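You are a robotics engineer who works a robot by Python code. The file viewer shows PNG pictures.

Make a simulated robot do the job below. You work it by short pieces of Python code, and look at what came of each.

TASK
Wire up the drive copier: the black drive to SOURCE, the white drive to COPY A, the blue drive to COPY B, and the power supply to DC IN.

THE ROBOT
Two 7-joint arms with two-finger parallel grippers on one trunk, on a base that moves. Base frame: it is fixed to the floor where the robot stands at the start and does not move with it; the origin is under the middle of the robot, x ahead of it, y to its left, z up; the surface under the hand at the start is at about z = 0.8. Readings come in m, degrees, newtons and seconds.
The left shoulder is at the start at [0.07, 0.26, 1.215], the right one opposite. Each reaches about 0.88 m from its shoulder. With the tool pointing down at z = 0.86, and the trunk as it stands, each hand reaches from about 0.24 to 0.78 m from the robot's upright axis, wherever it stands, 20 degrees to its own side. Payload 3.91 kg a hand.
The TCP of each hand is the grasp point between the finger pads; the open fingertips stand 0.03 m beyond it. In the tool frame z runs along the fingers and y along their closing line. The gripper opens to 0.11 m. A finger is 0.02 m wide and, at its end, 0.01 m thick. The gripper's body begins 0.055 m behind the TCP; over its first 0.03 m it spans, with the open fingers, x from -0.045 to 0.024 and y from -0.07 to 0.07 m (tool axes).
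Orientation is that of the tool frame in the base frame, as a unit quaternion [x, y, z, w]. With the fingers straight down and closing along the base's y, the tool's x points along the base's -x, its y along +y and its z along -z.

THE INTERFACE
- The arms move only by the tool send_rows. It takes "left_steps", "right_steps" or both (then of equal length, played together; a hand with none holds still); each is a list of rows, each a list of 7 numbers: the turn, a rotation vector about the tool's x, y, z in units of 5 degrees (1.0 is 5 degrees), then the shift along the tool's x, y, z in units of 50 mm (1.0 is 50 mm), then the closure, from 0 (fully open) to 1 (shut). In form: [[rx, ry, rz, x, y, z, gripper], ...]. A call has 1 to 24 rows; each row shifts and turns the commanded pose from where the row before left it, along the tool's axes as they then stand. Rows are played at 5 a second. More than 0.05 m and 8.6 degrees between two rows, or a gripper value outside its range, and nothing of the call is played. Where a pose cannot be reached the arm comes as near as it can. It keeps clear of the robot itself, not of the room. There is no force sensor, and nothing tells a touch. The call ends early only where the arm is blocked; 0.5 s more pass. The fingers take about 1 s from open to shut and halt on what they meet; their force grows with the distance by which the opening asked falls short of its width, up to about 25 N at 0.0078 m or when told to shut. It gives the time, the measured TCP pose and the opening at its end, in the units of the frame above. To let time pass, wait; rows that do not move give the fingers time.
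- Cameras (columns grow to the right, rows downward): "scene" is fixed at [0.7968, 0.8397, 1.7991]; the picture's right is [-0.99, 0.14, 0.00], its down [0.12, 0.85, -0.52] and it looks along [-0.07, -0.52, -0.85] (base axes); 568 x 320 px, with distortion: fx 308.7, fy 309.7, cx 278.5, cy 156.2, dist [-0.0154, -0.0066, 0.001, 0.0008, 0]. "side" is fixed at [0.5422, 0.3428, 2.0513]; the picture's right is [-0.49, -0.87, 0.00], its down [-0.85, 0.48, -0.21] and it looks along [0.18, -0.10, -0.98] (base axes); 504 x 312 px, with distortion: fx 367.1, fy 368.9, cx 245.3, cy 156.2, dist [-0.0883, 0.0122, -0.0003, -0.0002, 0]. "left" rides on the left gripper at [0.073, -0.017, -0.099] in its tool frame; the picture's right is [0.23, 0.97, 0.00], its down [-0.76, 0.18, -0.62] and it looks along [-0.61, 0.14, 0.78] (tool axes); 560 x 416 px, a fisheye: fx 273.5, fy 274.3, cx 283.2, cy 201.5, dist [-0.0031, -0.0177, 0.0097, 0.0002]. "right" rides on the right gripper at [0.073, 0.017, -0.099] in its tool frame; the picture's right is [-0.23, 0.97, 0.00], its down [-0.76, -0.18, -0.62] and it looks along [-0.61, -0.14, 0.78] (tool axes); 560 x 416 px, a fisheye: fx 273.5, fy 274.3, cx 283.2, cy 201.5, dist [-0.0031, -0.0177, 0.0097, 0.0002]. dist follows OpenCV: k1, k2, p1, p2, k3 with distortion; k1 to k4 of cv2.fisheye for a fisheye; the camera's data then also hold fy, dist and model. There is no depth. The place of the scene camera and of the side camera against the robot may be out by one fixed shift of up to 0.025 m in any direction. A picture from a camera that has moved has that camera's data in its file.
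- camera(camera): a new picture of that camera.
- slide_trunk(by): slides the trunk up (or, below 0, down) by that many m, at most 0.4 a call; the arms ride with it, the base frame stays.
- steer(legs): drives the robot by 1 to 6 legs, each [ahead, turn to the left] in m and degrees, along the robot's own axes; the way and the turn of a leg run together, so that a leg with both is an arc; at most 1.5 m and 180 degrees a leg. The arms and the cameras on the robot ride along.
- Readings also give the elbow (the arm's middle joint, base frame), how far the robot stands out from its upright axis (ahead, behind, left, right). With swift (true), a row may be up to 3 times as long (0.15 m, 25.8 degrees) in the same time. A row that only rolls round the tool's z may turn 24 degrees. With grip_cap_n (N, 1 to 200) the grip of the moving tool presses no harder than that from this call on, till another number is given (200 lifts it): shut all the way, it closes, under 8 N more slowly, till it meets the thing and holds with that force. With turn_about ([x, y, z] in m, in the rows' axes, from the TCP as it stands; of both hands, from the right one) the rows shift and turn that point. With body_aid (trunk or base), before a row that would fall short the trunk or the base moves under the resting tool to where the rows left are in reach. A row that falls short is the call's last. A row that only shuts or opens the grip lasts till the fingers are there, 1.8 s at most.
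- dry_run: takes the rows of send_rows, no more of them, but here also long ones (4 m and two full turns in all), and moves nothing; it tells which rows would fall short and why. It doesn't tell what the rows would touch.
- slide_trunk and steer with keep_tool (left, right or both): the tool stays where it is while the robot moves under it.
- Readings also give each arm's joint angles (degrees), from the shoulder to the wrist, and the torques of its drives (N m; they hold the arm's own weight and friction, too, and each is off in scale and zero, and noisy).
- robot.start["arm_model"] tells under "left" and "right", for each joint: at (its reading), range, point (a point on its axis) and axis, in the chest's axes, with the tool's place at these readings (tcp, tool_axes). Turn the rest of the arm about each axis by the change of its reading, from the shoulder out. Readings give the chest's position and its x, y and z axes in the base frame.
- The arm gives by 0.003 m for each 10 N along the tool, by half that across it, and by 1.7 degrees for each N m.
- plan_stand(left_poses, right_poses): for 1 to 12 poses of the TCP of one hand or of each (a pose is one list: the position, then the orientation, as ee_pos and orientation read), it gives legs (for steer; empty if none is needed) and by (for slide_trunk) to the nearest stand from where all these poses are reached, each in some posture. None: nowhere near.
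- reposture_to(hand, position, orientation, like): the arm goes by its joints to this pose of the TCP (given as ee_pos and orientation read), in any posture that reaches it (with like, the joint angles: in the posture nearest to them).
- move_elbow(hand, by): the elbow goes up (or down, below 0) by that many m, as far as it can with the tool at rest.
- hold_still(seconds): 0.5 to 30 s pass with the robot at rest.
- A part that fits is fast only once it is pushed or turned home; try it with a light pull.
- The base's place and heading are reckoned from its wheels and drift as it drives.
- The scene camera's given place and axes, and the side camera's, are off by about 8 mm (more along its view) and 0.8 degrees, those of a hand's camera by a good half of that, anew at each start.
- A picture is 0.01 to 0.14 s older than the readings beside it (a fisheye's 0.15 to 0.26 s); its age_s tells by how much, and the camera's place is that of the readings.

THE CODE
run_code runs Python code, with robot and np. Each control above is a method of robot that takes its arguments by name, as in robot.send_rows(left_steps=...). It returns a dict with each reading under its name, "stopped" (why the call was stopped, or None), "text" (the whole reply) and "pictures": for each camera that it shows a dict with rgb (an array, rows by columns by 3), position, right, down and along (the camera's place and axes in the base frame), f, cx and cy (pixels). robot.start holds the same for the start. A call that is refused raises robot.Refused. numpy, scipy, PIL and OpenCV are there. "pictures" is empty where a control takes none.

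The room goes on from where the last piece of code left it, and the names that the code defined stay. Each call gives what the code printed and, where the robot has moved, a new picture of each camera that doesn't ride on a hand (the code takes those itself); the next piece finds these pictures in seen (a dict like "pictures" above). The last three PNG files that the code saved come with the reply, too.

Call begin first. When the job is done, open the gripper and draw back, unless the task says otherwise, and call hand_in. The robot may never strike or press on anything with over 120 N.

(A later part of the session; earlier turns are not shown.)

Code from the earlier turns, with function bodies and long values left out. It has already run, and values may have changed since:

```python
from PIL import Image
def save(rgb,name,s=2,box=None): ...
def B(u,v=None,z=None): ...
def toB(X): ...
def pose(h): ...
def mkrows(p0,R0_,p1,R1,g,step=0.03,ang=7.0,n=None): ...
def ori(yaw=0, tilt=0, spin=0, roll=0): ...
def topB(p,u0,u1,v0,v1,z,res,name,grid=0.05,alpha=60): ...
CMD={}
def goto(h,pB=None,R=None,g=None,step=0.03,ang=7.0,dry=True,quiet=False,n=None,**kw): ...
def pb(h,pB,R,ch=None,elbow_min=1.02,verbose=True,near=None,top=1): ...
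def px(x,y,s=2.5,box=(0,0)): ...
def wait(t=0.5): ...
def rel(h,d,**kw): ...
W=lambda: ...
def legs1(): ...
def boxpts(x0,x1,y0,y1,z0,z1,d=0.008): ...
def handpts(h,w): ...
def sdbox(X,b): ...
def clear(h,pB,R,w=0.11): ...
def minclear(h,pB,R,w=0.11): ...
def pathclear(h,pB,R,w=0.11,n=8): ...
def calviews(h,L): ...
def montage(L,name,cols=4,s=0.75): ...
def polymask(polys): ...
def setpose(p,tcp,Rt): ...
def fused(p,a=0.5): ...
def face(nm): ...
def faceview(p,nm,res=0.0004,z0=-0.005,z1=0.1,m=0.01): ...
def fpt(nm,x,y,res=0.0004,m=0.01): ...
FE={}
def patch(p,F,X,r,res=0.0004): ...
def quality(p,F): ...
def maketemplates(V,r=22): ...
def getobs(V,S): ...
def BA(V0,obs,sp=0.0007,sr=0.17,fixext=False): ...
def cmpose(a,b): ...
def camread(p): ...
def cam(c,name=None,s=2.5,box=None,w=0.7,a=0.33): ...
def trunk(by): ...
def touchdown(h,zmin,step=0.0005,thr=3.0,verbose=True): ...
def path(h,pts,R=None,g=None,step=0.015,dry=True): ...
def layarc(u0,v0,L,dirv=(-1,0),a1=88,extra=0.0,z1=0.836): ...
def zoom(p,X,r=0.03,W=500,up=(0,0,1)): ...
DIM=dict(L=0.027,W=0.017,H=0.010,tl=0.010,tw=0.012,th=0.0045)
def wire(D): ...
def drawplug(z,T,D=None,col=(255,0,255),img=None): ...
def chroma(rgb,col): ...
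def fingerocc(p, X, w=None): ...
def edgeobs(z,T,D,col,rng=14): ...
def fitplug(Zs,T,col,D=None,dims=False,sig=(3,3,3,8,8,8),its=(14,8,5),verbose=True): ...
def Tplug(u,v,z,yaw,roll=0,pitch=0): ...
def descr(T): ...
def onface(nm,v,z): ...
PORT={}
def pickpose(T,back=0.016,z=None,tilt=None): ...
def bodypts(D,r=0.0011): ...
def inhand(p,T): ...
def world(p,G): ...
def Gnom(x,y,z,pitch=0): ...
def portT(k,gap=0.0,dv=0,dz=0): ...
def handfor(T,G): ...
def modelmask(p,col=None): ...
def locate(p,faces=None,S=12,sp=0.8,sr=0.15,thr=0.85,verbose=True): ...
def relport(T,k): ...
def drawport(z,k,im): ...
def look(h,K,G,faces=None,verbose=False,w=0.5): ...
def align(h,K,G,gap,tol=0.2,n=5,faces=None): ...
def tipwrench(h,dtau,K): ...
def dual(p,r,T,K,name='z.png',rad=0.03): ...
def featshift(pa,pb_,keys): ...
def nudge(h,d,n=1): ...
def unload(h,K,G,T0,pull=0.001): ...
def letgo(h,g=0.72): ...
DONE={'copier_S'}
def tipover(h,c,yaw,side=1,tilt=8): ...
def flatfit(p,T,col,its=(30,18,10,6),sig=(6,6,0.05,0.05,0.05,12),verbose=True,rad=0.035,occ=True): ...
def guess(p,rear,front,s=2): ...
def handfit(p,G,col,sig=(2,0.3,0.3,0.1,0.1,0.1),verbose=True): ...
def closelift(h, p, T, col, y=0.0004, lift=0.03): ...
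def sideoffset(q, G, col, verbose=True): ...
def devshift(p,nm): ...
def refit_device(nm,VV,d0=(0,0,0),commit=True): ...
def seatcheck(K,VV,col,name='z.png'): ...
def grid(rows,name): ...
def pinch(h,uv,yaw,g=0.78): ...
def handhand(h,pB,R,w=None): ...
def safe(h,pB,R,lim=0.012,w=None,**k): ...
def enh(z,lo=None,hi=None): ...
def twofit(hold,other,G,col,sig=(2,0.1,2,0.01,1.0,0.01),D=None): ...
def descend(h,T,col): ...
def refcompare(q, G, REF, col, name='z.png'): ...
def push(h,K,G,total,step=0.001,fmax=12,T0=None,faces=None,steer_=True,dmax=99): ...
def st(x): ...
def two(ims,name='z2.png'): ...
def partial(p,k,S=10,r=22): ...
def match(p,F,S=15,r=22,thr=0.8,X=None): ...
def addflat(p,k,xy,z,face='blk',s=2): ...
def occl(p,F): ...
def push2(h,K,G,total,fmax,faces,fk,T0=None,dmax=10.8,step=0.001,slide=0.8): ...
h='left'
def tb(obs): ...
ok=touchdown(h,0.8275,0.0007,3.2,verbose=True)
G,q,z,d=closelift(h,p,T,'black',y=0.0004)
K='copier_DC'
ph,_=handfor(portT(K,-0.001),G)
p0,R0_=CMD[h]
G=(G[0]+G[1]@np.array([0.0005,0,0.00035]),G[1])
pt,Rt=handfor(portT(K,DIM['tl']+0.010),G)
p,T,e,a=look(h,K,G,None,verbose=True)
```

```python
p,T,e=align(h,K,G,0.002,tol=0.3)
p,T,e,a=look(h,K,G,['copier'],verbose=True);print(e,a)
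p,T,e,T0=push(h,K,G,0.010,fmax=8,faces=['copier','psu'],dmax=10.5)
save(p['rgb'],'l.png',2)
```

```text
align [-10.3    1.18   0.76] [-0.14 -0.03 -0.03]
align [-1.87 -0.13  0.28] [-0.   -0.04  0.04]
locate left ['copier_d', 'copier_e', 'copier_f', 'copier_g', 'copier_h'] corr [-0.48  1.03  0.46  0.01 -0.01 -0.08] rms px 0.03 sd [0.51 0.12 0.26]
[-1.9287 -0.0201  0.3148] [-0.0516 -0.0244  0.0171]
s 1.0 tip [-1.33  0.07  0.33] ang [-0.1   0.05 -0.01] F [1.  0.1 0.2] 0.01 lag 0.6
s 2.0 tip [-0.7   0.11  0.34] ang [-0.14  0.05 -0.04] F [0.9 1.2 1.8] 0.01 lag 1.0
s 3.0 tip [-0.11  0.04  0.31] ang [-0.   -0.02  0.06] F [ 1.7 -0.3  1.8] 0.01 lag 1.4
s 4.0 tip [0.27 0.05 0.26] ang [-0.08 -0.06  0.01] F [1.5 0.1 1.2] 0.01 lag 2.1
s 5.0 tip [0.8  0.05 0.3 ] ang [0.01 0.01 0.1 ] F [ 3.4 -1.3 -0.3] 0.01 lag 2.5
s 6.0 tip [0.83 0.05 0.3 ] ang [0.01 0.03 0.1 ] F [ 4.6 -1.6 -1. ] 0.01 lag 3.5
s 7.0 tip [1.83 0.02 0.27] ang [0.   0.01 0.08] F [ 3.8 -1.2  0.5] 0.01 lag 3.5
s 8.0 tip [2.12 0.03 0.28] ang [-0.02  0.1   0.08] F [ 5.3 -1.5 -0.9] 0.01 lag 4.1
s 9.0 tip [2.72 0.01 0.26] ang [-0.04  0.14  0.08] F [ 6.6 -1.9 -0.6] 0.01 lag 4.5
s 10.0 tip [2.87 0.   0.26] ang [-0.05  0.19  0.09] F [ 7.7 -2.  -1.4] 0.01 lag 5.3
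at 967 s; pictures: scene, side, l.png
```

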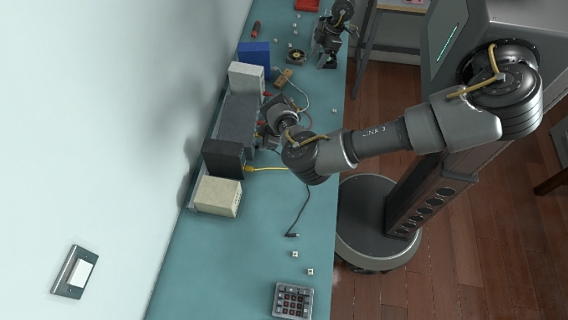

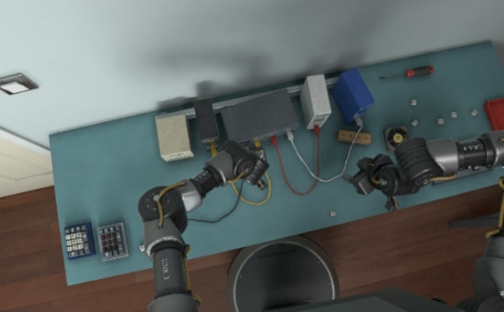

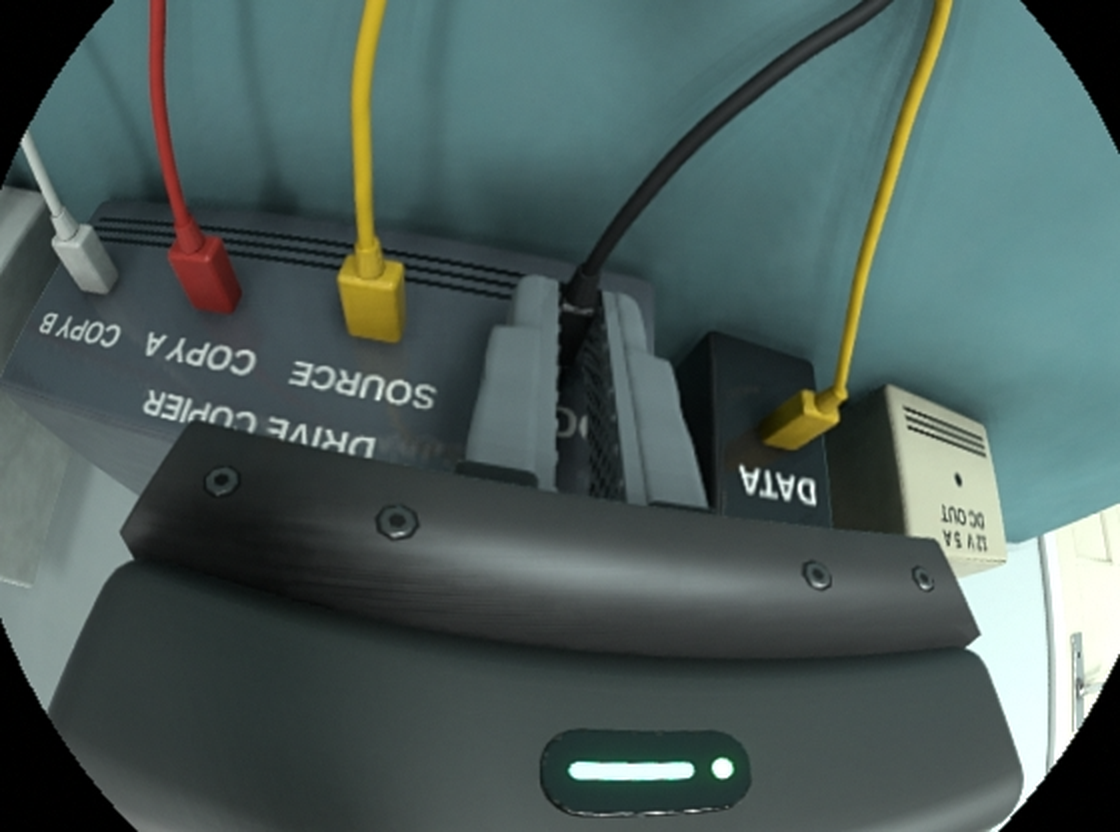

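```python
p,T,e,T0=push(h,K,G,0.016,fmax=15.5,T0=T0,faces=['copier','psu'],dmax=11.5)
save(p['rgb'],'l.png',2)
```

```text
s 1.0 tip [3.5  0.   0.27] ang [-0.09  0.33  0.11] F [ 8.7 -1.6 -0.6] 0.01 lag 5.6
s 2.0 tip [ 6.02 -0.01  0.26] ang [-0.12  0.2   0.11] F [ 6.7 -1.  -0.5] 0.01 lag 4.2
s 3.0 tip [ 6.33 -0.01  0.26] ang [-0.12  0.22  0.13] F [ 7.3 -1.6 -1.6] 0.01 lag 4.9
s 4.0 tip [7.66 0.02 0.26] ang [-0.14  0.24  0.12] F [ 7.  -0.7 -0.2] 0.01 lag 4.5
s 5.0 tip [7.68 0.01 0.25] ang [-0.16  0.34  0.13] F [10.  -1.5 -2.1] 0.01 lag 5.5
s 6.0 tip [ 7.73 -0.    0.23] ang [-0.18  0.37  0.14] F [11.6 -1.8 -1.8] 0.01 lag 6.4
s 7.0 tip [ 7.74 -0.01  0.22] ang [-0.18  0.37  0.14] F [11.3 -1.1 -0.5] 0.01 lag 7.4
s 8.0 tip [ 7.75 -0.02  0.2 ] ang [-0.21  0.51  0.15] F [13.9 -1.9 -2.3] 0.0101 lag 8.3
s 9.0 tip [ 7.77 -0.03  0.18] ang [-0.24  0.62  0.15] F [15.3 -1.9 -1.4] 0.0101 lag 9.2
s 10.0 tip [ 7.82 -0.04  0.16] ang [-0.26  0.72  0.16] F [17.1 -2.  -1.7] 0.0101 lag 10.1
at 976 s; pictures: scene, side, l.png
```

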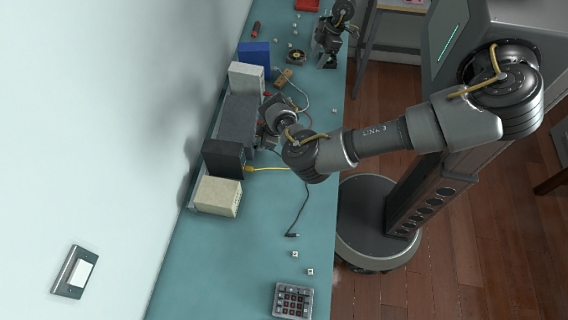

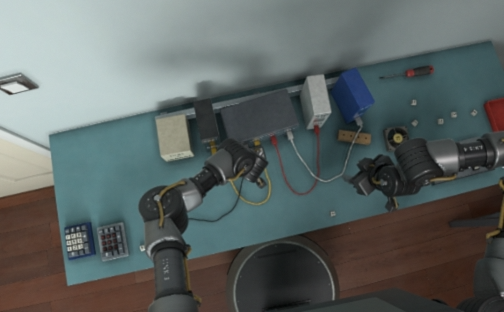

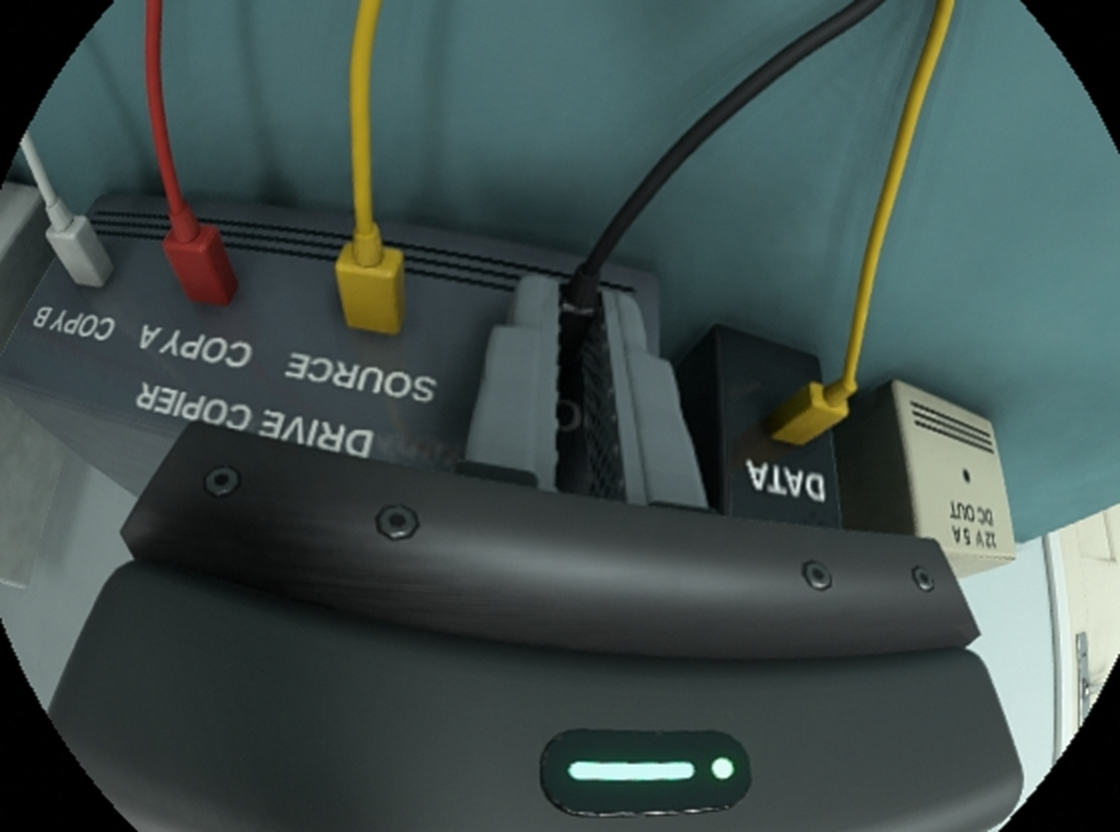

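```python
unload(h,K,G,T0)
letgo(h,g=0.76);DONE.add(K);FE[K]['T']=None
BREF=(q,G)
p1=locate(cam(h),['copier','psu'])
safe(h,[0.655,0.53,0.915],ori(-45,20),g=0.3)
p2=locate(cam(h,'l',2),['copier','psu'])
o=seatcheck(K,[p1,p2],'black')
o2=[np.array(enh(zoom(x,PORT[K]-0.01*portT(K)[1][:,0],0.028,450))['rgb']) for x in(p1,p2)]
Image.fromarray(np.vstack([np.hstack(o2),np.hstack(o)])).save('z.png')
```

```text
tip [ 7.99 -0.11  0.17] F [ 6.1 -1.8 -0.8] lag 4.2
tip [ 7.93 -0.08  0.21] F [-2.3  0.1 -1.4] lag 0.5
tip [ 7.91 -0.07  0.21] F [-6.   1.2  2. ] lag -0.5
tip [ 7.9  -0.05  0.21] F [-3.6  0.7  0.6] lag 0.5
locate left ['psu_P', 'psu_a', 'psu_b', 'psu_d', 'psu_f', 'copier_d', 'copier_e', 'copier_f', 'copier_g', 'copier_h', 'copier_j', 'copier_k'] corr [-0.81  0.71  0.2  -0.03 -0.03 -0.1 ] rms px 0.06 sd [0.16 0.15 0.15]
left at [0.6542 0.5316 0.9164] err mm [-0.8  1.6  1.4] deg [-0.28 -0.14  0.01] w 0.0771 q [62.8, 29.5, -95.8, 91.1, -48.3, -26.9, 93.7]
locate left ['psu_P', 'psu_b', 'psu_d', 'psu_f', 'copier_a', 'copier_b', 'copier_c'] corr [-0.36  0.18  0.    0.01 -0.07 -0.09] rms px 0.06 sd [0.16 0.29 0.19]
fit dx [ 0.18 -0.28 -0.99 -0.29  1.66  1.12  0.    0.    0.  ] n [31, 36] rms mm 0.20 sd [0.13 0.12 0.16 0.95 0.6  0.39]
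copier_DC shoulder vs face mm [ 0.18 -0.28 -0.99]
at 987 s; pictures: scene, side, l.png, z.png
```

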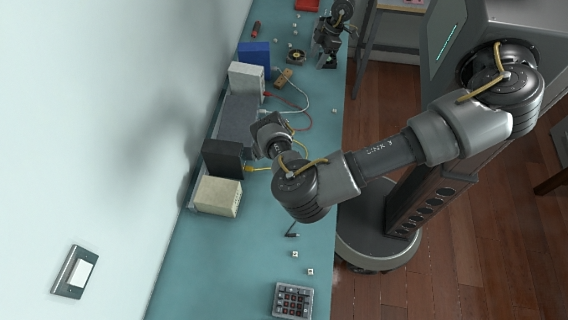

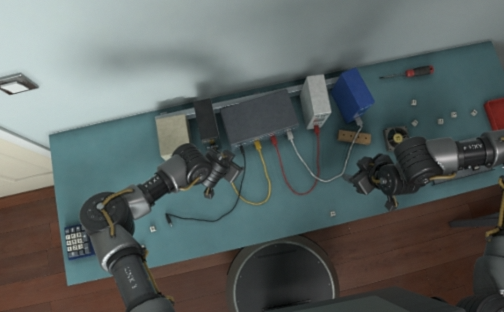

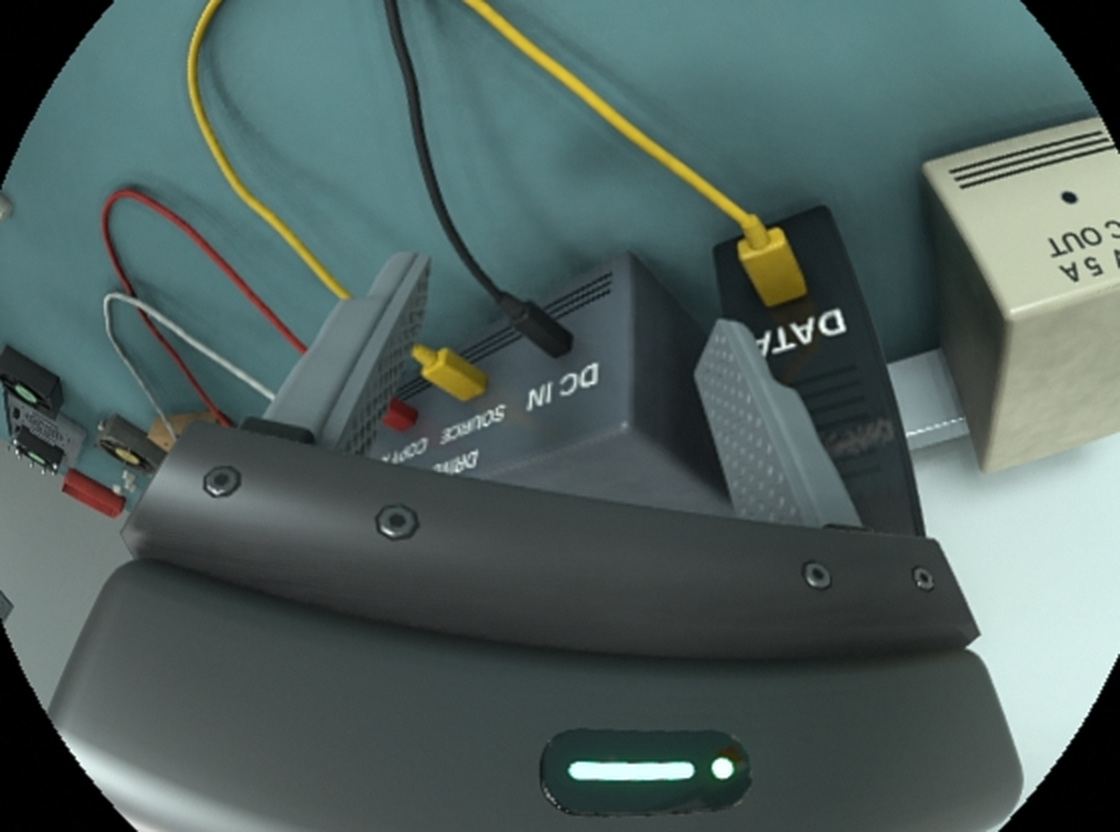

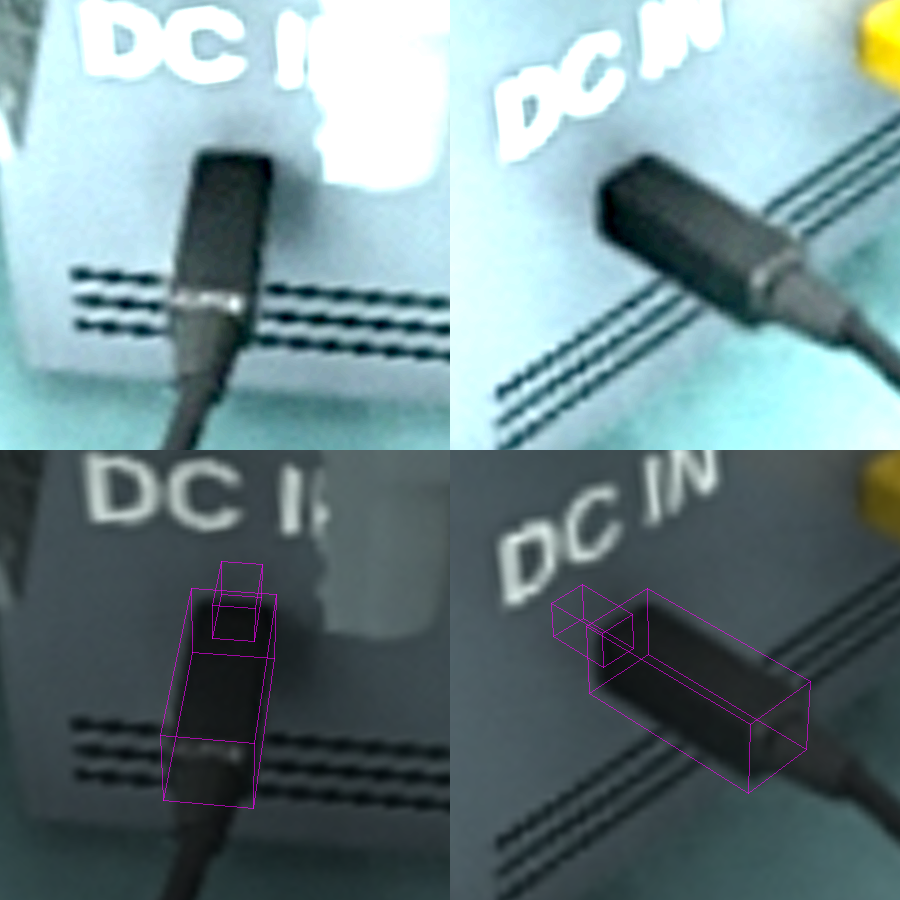

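```python
safe(h,[0.60,0.66,0.95],ori(-45,15),g=0.5)
safe(h,[0.555,0.745,0.90],ori(-70,10),g=0.5)
p=cam(h,'l',2)
topB(p,0.44,0.70,0.58,0.88,0.803,0.0003,'t',0.02)
```

```text
left at [0.5981 0.6624 0.9491] err mm [-1.9  2.4 -0.9] deg [-0.26 -0.05 -0.09] w 0.0553 q [65.7, 48.6, -96.4, 106.4, -53.6, -23.6, 92.9]
left at [0.5523 0.7441 0.9006] err mm [-2.7 -0.9  0.6] deg [-0.06 -0.03  0.18] w 0.0553 q [63.1, 55.5, -102.9, 99.8, -47.8, -15.1, 57.2]
at 990 s; pictures: scene, side, l.png, t.png
```

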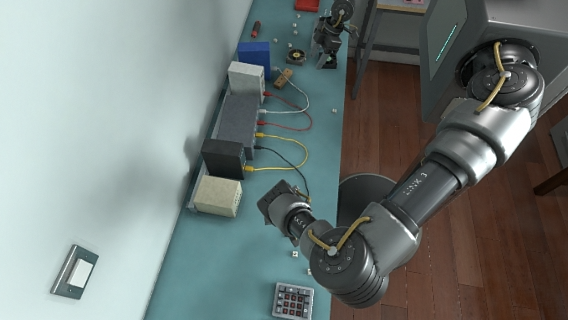

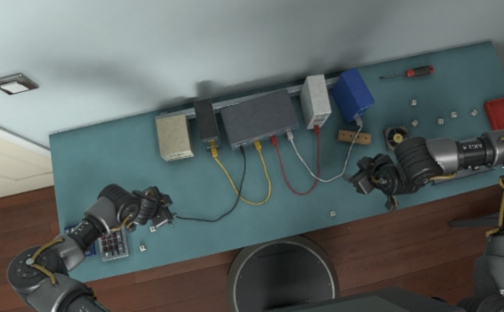

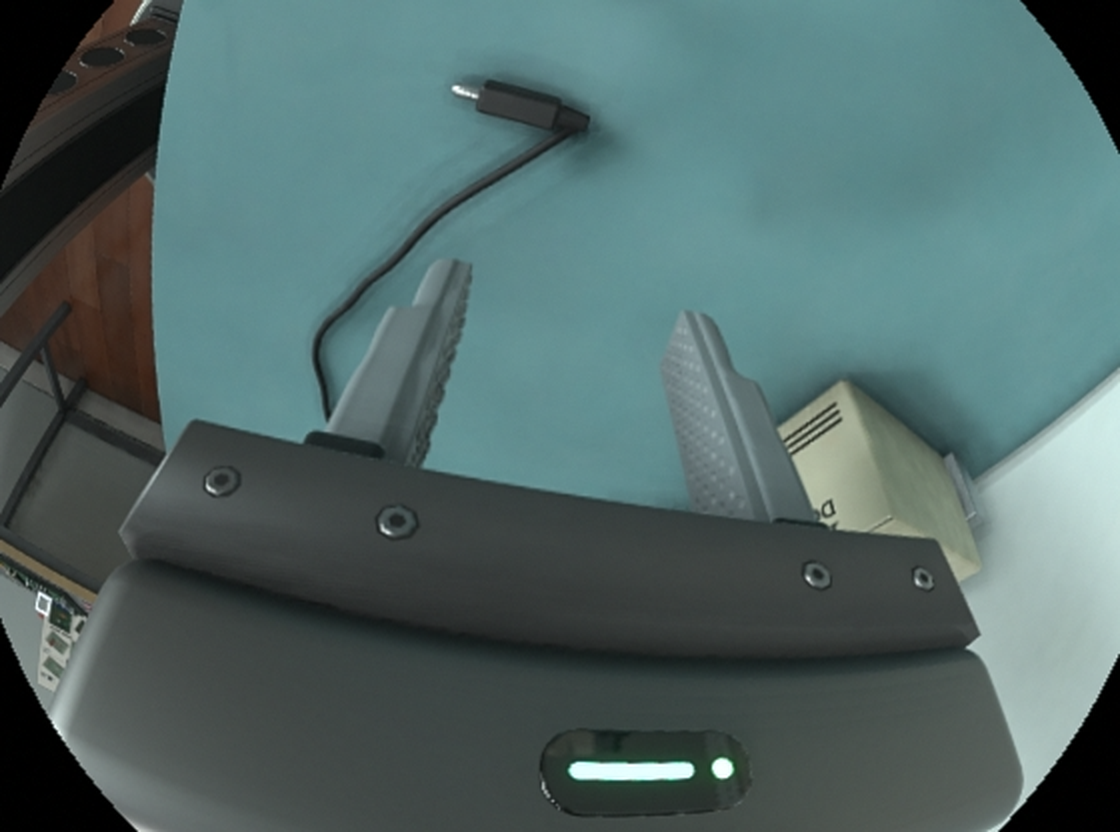

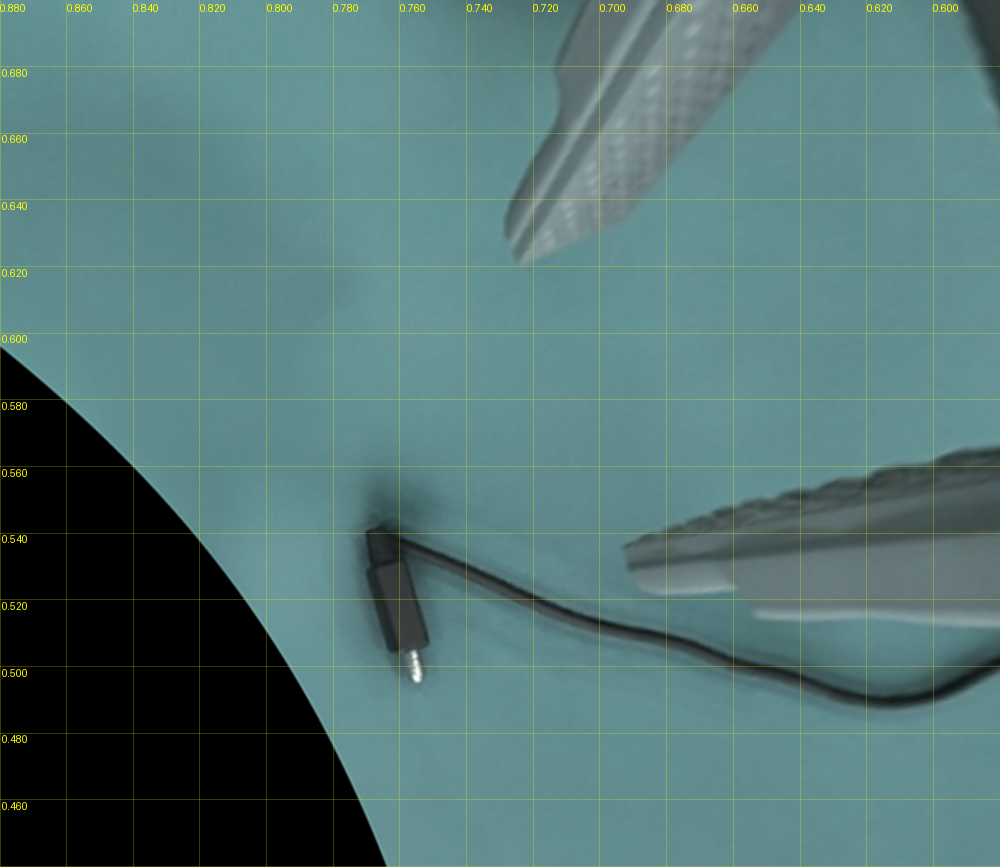

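```python
safe(h,[0.518,0.715,0.89],ori(-112,0),g=0.78)
pinch(h,(0.5185,0.7155),-112)
path(h,[[0.522,0.73,0.87],[0.53,0.745,0.91],[0.54,0.75,0.95]],step=0.01);print(W())
path(h,[([0.625,0.735,0.955],ori(-145,0))],step=0.012);print(W())
wait(1.0)
r=cam('right','r',2);p=cam(h,'l',1.5)
```

```text
left at [0.5166 0.7152 0.8896] err mm [-1.4  0.2 -0.4] deg [-0.27 -0.56 -0.22] w 0.0245 q [66.4, 47.5, -111.3, 105.6, -55.0, -25.3, 30.5]
{'finger': (0.001, 'table'), 'body': (0.086, 'table'), 'cam': (0.111, 'table')}
left at [0.5177 0.7183 0.835 ] err mm [-0.8  2.8  1.8] deg [-0.25 -0.23  0.04] w 0.0245 q [59.9, 44.4, -111.5, 95.6, -47.6, -25.0, 23.3]
left at [0.5159 0.7166 0.8319] err mm [-2.6  1.1  1.1] deg [-0.25 -0.23  0.04] w 0.0245 q [59.5, 44.2, -111.5, 95.2, -47.3, -25.0, 23.1]
touch True 0.8283999999999998 0.8298
(0.0027, 0.0547)
left at [0.5394 0.7507 0.9524] err mm [-0.6  0.7  2.4] deg [-0.25 -0.23 -0.06] w 0.0027 q [74.1, 53.6, -108.6, 108.8, -62.2, -18.8, 29.6]
(0.0027, 0.0547)
left at [0.6257 0.7359 0.9568] err mm [0.7 0.9 1.8] deg [-0.31 -0.15  0.24] w 0.0027 q [79.4, 43.7, -111.6, 92.3, -61.0, -8.7, -7.2]
(0.0027, 0.0547)
at 1008 s; pictures: scene, side, r.png, l.png
```

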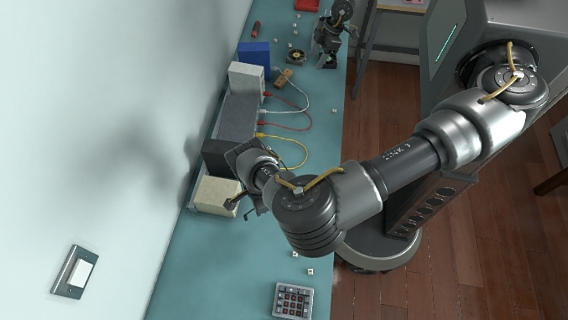

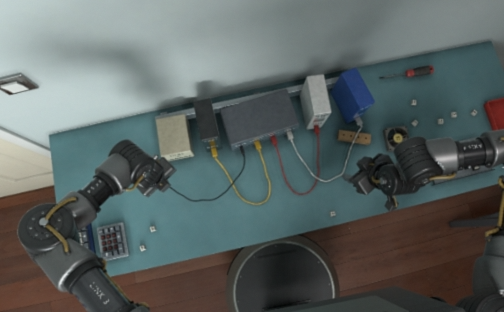

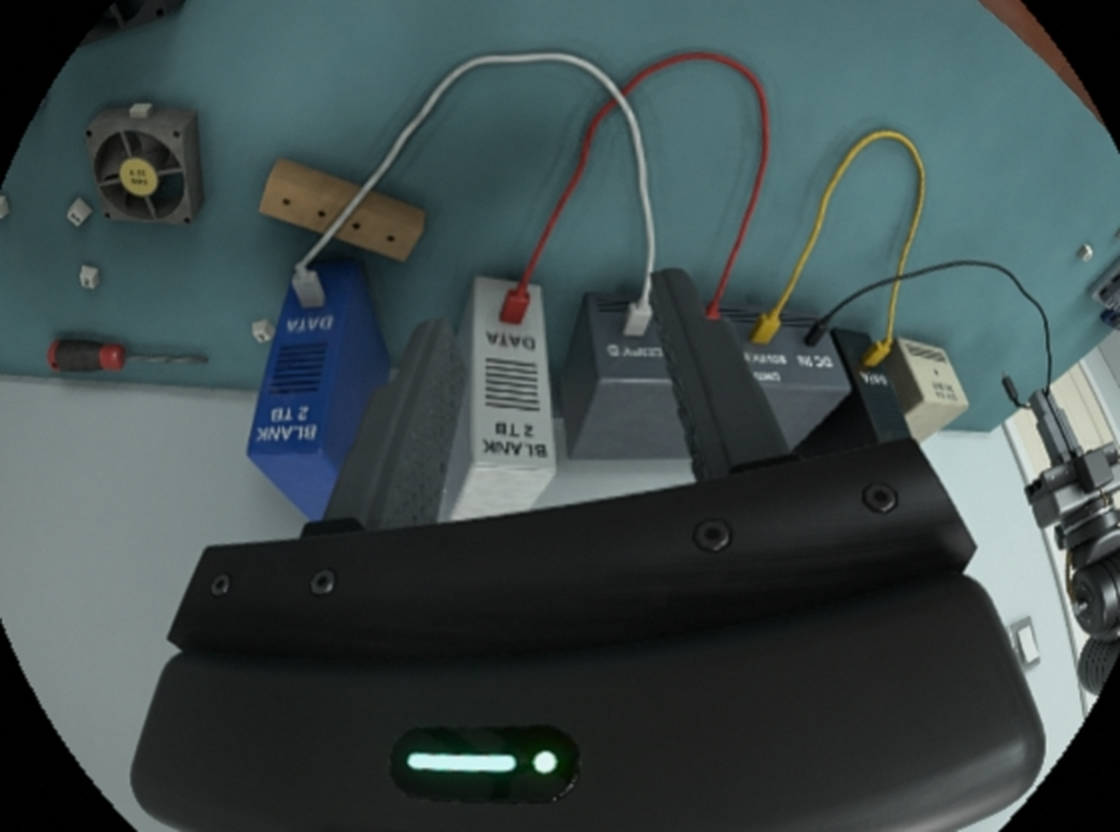

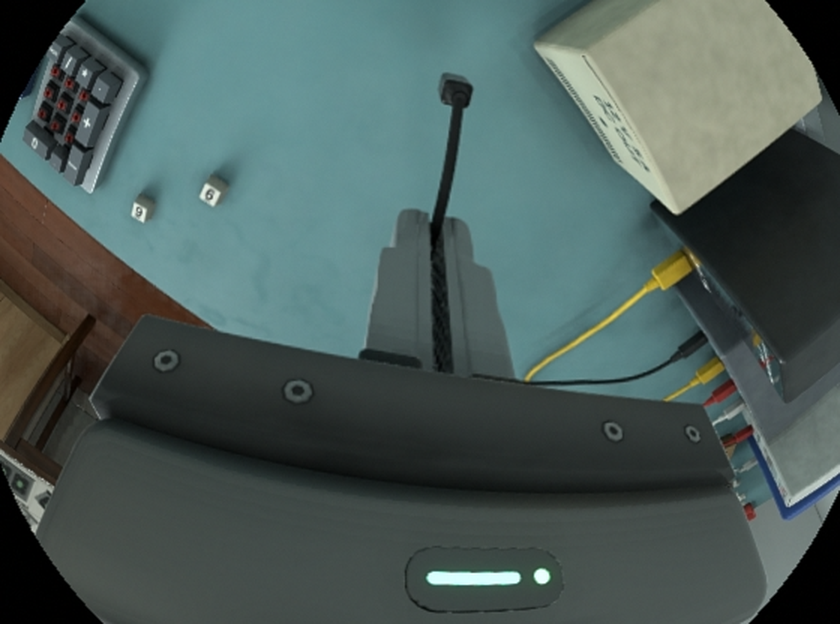

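```python
X=tb([(r,px(1020,405,2)),(p,px(459,95,1.5))])
X2=tb([(r,px(1003,377,2)),(p,px(452,84,1.5))])
save(r['rgb'],'r.png',8,(470,160,560,240))
```

```text
[0.664 0.767 0.913] [array([-0.8,  0.5]), array([-4.1,  1.5])]
[0.665 0.765 0.873] [array([ 0., -0.]), array([ 0.2, -0.1])]
at 1008 s; pictures: r.png
```

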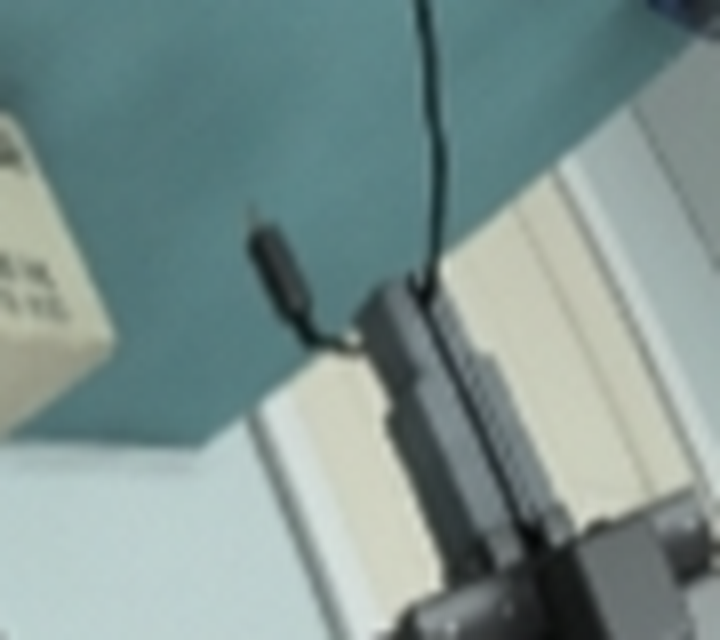

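```python
v=0.72
path(h,[[0.63,v,0.905],[0.622,v,0.894],[0.607,v,0.887],[0.592,v,0.880],[0.577,v,0.868],[0.564,v,0.851],[0.555,v,0.834]],step=0.006);print(W())
p=cam(h,'l',1.5)
```

```text
left at [0.5551 0.7211 0.8339] err mm [ 0.1  1.1 -0.1] deg [-0.31 -0.15 -0.1 ] w 0.0027 q [63.8, 41.1, -115.0, 88.8, -46.5, -18.6, -10.7]
(0.0027, 0.0547)
at 1015 s; pictures: scene, side, l.png
```

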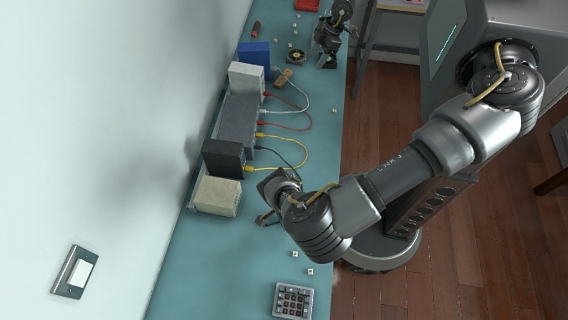

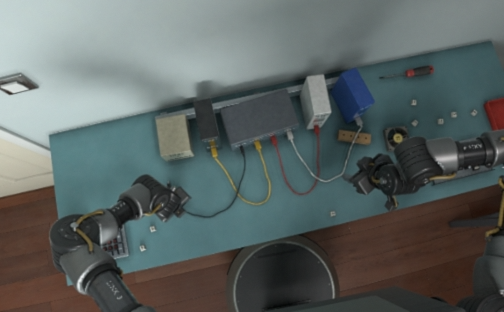

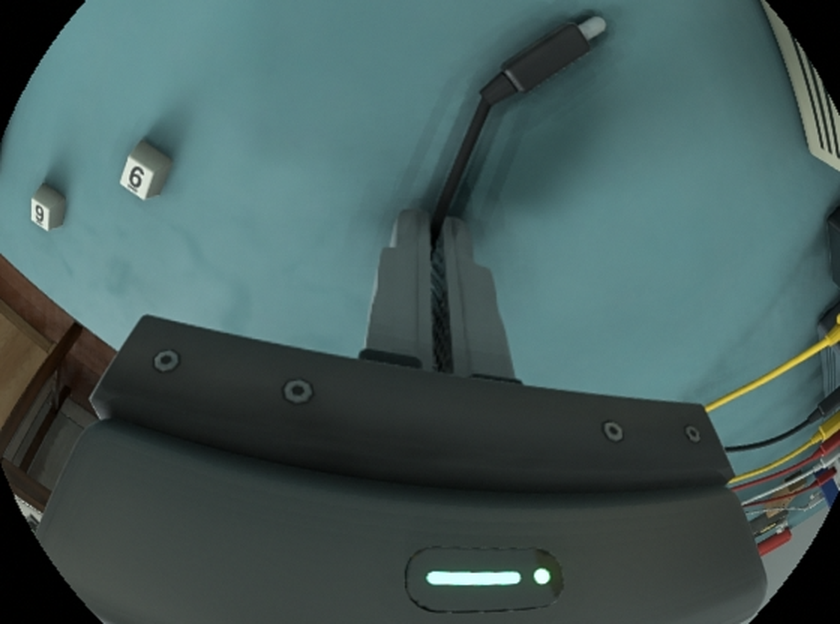

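```python
goto(h,g=0.82,n=3,quiet=True)
rel(h,[0,0,0.06],step=0.015,quiet=True)
safe(h,[0.58,0.74,0.91],ori(-70,12),g=0.68)
safe(h,[0.60,0.748,0.875],ori(0,25),g=0.68)
p=cam(h,'l',2)
```

```text
left at [0.5798 0.7427 0.91  ] err mm [-0.2  2.7  0. ] deg [ 0.07 -0.03  0.03] w 0.0348 q [63.4, 54.3, -99.6, 96.2, -49.5, -11.8, 55.3]
left at [0.5983 0.7487 0.8742] err mm [-1.7  0.7 -0.8] deg [-0.03  0.26  0.12] w 0.0348 q [46.8, 55.0, -90.9, 99.6, -28.5, -40.6, 109.9]
at 1023 s; pictures: scene, side, l.png
```

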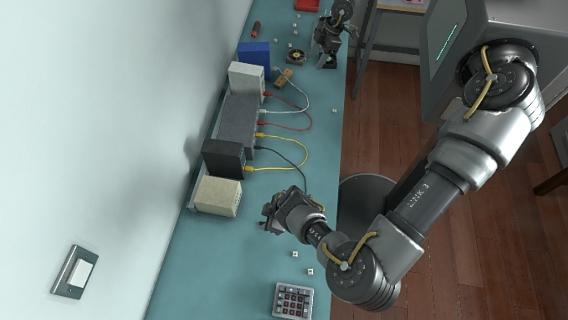

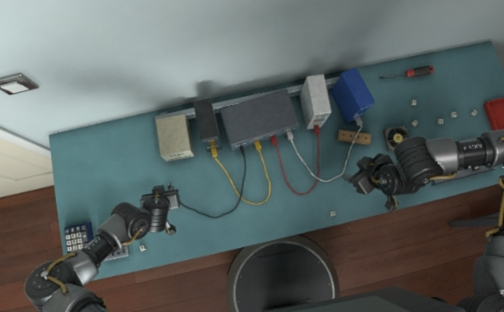

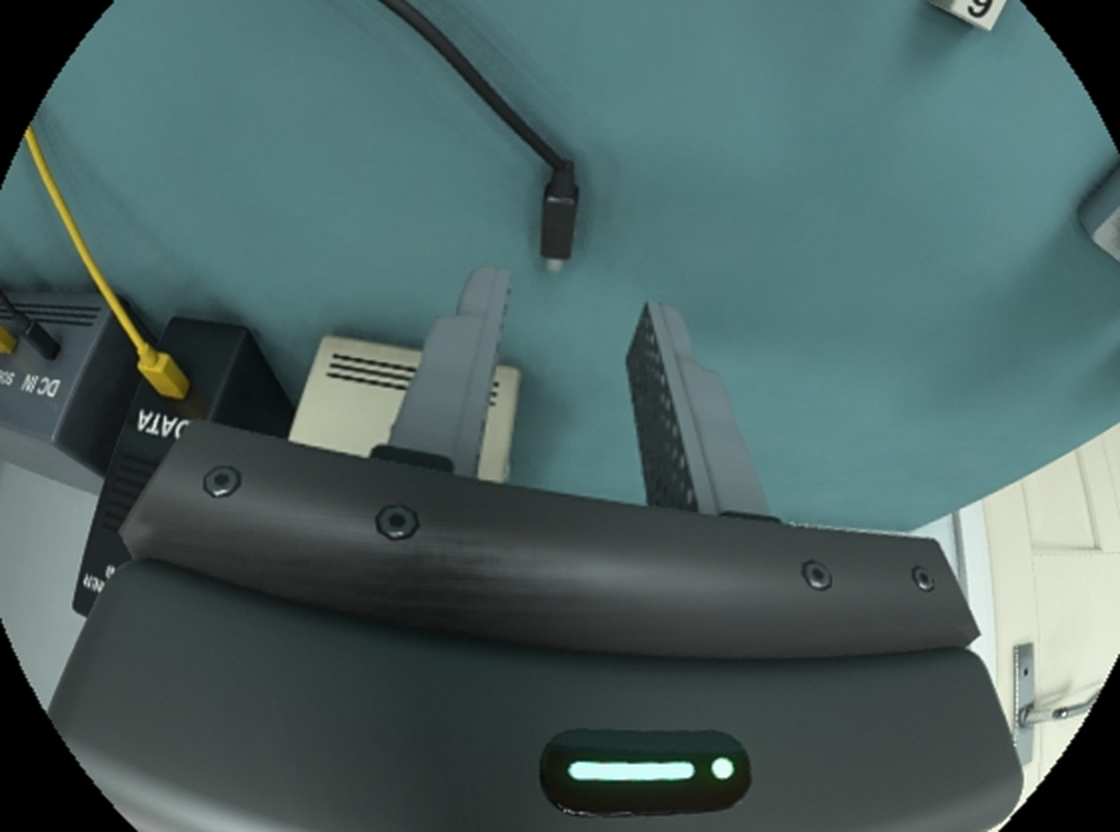

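```python
DIM.update(dict(W=0.0102,H=0.0102))
T1=guess(p,(562,197),(556,258));T1,z=flatfit(p,T1,'black');print(descr(T1))
p,T,z=descend(h,T1,'black')
if pose(h)[0][2]>0.8325:
    ok=touchdown(h,0.8275,0.0007,3.2,verbose=True);print(ok);rel(h,[0,0,0.0012],quiet=True)
p=cam(h,a=0);T,z=flatfit(p,T,'black',its=(20,12,6),sig=(3,2,0.05,0.05,0.05,3));print(descr(T),toB(p['tcp']))
Image.fromarray(np.array(drawplug(enh(z),T))).save('z.png')
```

```text
fit dx [ 1.26 -0.45  0.01  0.01  0.    0.7   0.    0.    0.  ] n [65] rms mm 0.13 sd [0.15 0.07 0.05 0.05 0.05 0.26]
pos [0.6312 0.7443 0.8052] yaw 8.29 pitch(down+) 0.00 roll 0.01
fit dx [-2.32  0.46 -0.01  0.01 -0.   -0.19  0.    0.    0.  ] n [45] rms mm 0.18 sd [0.15 0.11 0.05 0.05 0.05 0.34]
pos [0.6288 0.7444 0.8052] yaw 8.10 pitch(down+) -0.00 roll 0.01
cmd-meas [ 0.0007 -0.0014  0.001 ]
touch True 0.8347893898406402 0.8337
fit dx [ 0.85  0.08 -0.    0.   -0.   -1.18  0.    0.    0.  ] n [42] rms mm 0.16 sd [0.18 0.11 0.05 0.05 0.05 0.34]
pos [0.6297 0.7446 0.8052] yaw 6.92 pitch(down+) -0.00 roll 0.00
0.8346 0.8340 [-0.4 -0.3  1. ]
0.8339 0.8336 [-0.3 -0.   0.6]
0.8332 0.8336 [-0.  -0.1  0.1]
0.8325 0.8310 [ 0.1 -0.1 -0.3]
0.8318 0.8310 [-0.1  0.2  0.9]
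0.8311 0.8307 [ 1.2  0.1 -4.6]
True
fit dx [ 0.46  0.02 -0.    0.   -0.    0.19  0.    0.    0.  ] n [41] rms mm 0.16 sd [0.18 0.1  0.05 0.05 0.05 0.3 ]
pos [0.6301 0.7447 0.8052] yaw 7.10 pitch(down+) -0.00 roll 0.00 [0.6011 0.7406 0.8324]
at 1032 s; pictures: scene, side, z.png
```

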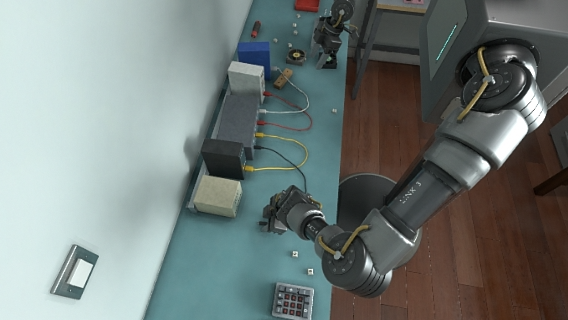

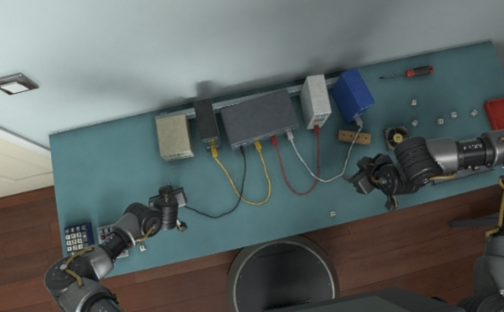

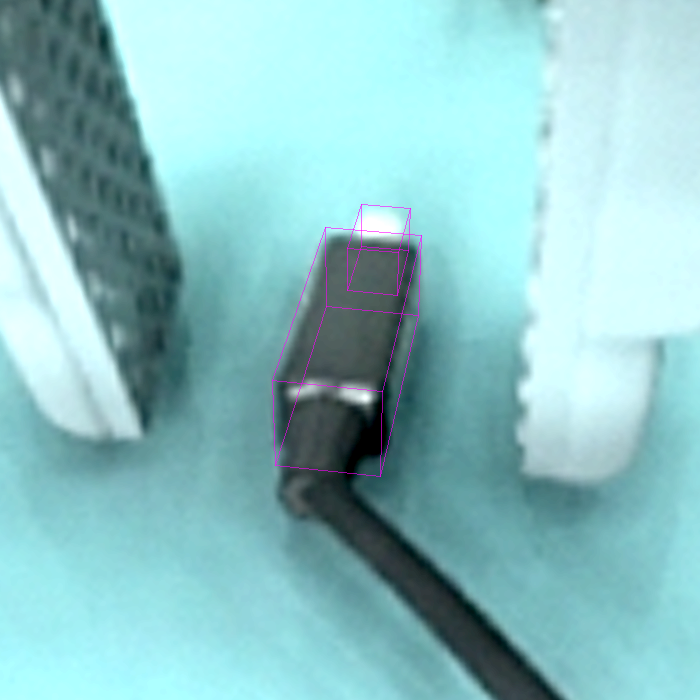

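```python
for i in range(3):
    if pose(h)[0][2]>0.8312: rel(h,[0,0,-0.0007],quiet=True);print(CMD[h][0][2],pose(h)[0][2])
p=cam(h,a=0);T,z=flatfit(p,T,'black',its=(12,6),sig=(3,2,0.05,0.05,0.05,3));print(descr(T),toB(p['tcp']))
G2,q,z,d=closelift(h,p,T,'black',y=0.0004)
G=(BREF[1][0].copy(),BREF[1][1].copy())
ims=refcompare(q,G,BREF,'black');two(ims)
```

```text
0.8315893898406399 0.8317
0.8308893898406399 0.8317
0.8301893898406398 0.8317
fit dx [-0.33 -0.6  -0.01  0.   -0.    0.32  0.    0.    0.  ] n [44] rms mm 0.16 sd [0.18 0.11 0.05 0.05 0.05 0.33]
pos [0.6299 0.744  0.8052] yaw 7.42 pitch(down+) -0.00 roll 0.00 [0.6013 0.7404 0.8315]
(0.0099, 0.0547)
fit dx [ 1.95  0.    0.05  0.    0.   -0.    0.    0.    0.  ] n [1] rms mm 0.00 sd [0.68 0.3  0.3  0.1  0.1  0.1 ]
G [-0.0147  0.0004  0.0368] fw 0.01620513562269814 handfit [1.95 0.   0.05] (0.0099, 0.0547)
at 1038 s; pictures: scene, side, z.png, z2.png
```

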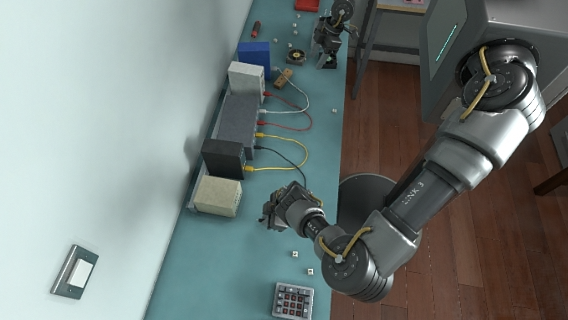

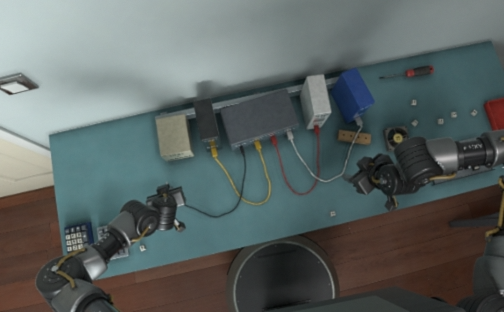

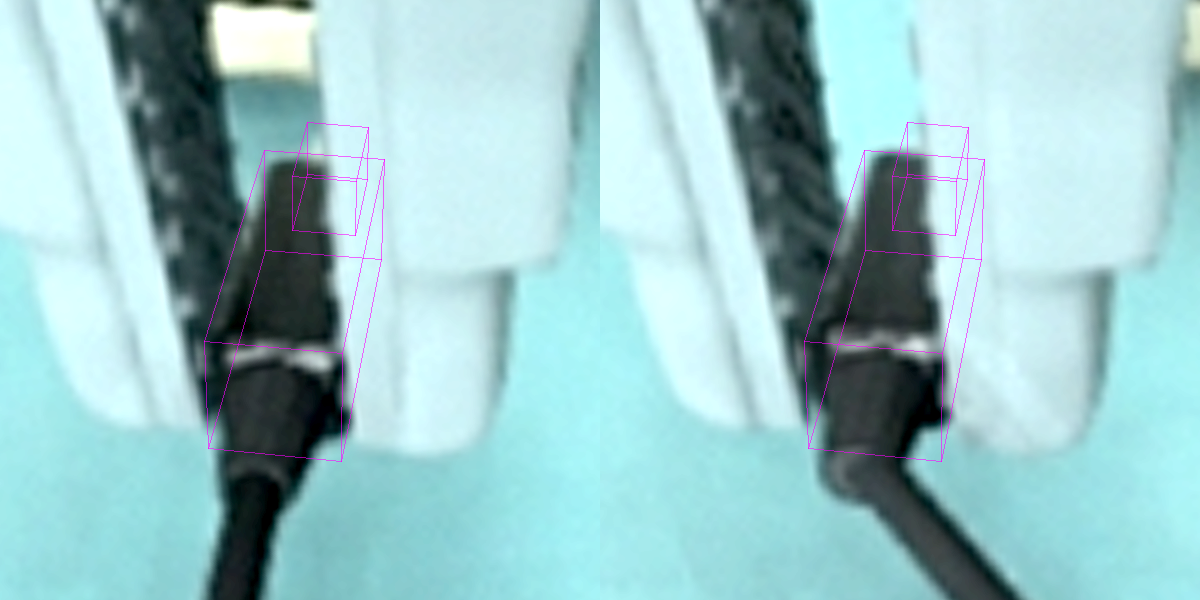

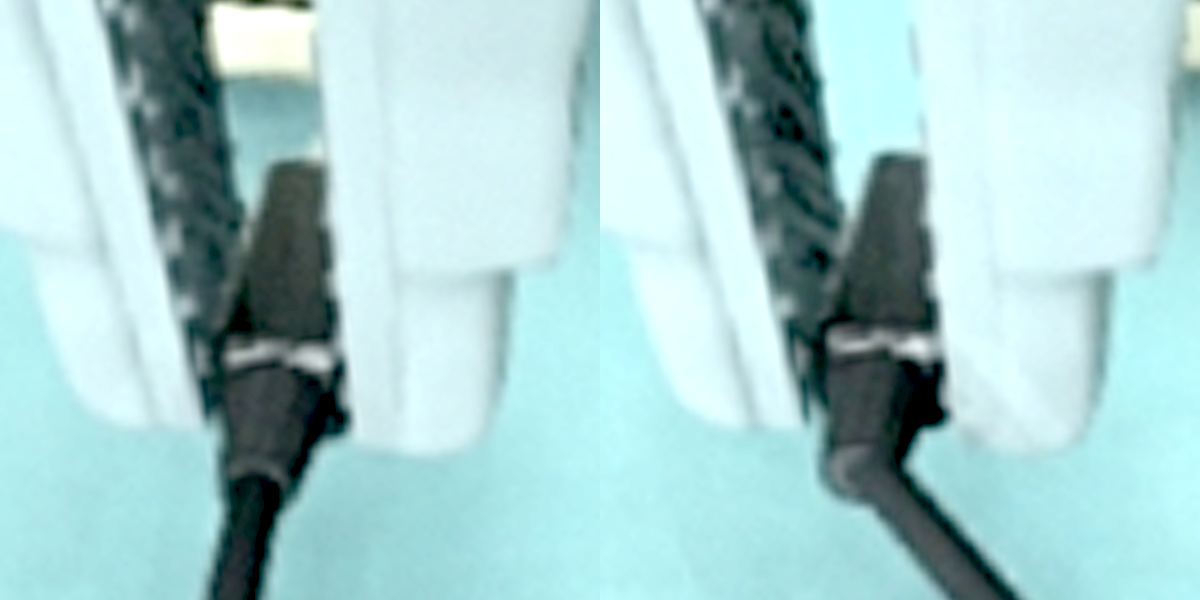

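```python
G=(G[0]+G[1]@np.array([0.0024,0,0.0]),G[1])
K='psu_P'
pt,Rt=handfor(portT(K,DIM['tl']+0.008),G);print(pt,clear(h,pt,Rt,0.010))
path(h,[([0.62,0.725,0.885],ori(4,25)),(pt+[-0.015,0,0.006],Rt),(pt,Rt)],step=0.015);print(W())
p,T,e,a=look(h,K,G,None,verbose=True);print(e,a)
p,T,e,a=look(h,K,G,['psu'],verbose=True);print(e,a)
p,T,e=align(h,K,G,0.002,tol=0.3)
p,T,e,a=look(h,K,G,None,verbose=True);print(e,a)
save(p['rgb'],'l.png',2)
```

```text
[0.668  0.6944 0.8707] {'finger': (0.027, 'psu'), 'body': (0.0431, 'black'), 'cam': (0.1009, 'table')}
left at [0.6683 0.6959 0.8703] err mm [ 0.3  1.5 -0.4] deg [-0.01 -0.05  0.04] w 0.0098 q [50.0, 43.0, -86.6, 88.2, -37.1, -40.5, 114.0]
(0.0098, 0.0547)
locate left ['psu_f', 'copier_a'] corr [-0.01  0.22  0.08  0.09 -0.02 -0.06] rms px 0.02 sd [0.4  0.18 0.35]
[-8.0336  0.9374  0.0449] [-0.0105 -0.032   0.0457]
locate left ['psu_f'] corr [-0.04  0.26 -0.1   0.01  0.    0.01] rms px 0.00 sd [0.66 0.23 0.51]
[-8.1667  1.0354 -0.157 ] [ 0.0521 -0.004  -0.0292]
align [-8.17  1.07 -0.13] [-0.   -0.02  0.07]
left at [0.6737 0.6966 0.8712] err mm [-0.6  3.1  0.4] deg [-0.01 -0.05  0.04] w 0.0098 q [50.4, 42.5, -86.3, 87.1, -37.4, -39.9, 113.7]
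align [-2.16  0.87  0.11] [-0.07 -0.01  0.02]
align [-1.6  -0.49 -0.57] [-0.06  0.   -0.01]
align [-2.48  0.12  0.06] [-0.05 -0.    0.  ]
locate left ['psu_f', 'black_a', 'black_b', 'copier_a'] corr [ 0.05  0.64 -0.17  0.    0.01 -0.11] rms px 0.09 sd [0.34 0.17 0.27]
[-2.5269  0.0822  0.1349] [-0.057  -0.0032  0.004 ]
at 1046 s; pictures: scene, side, l.png
```

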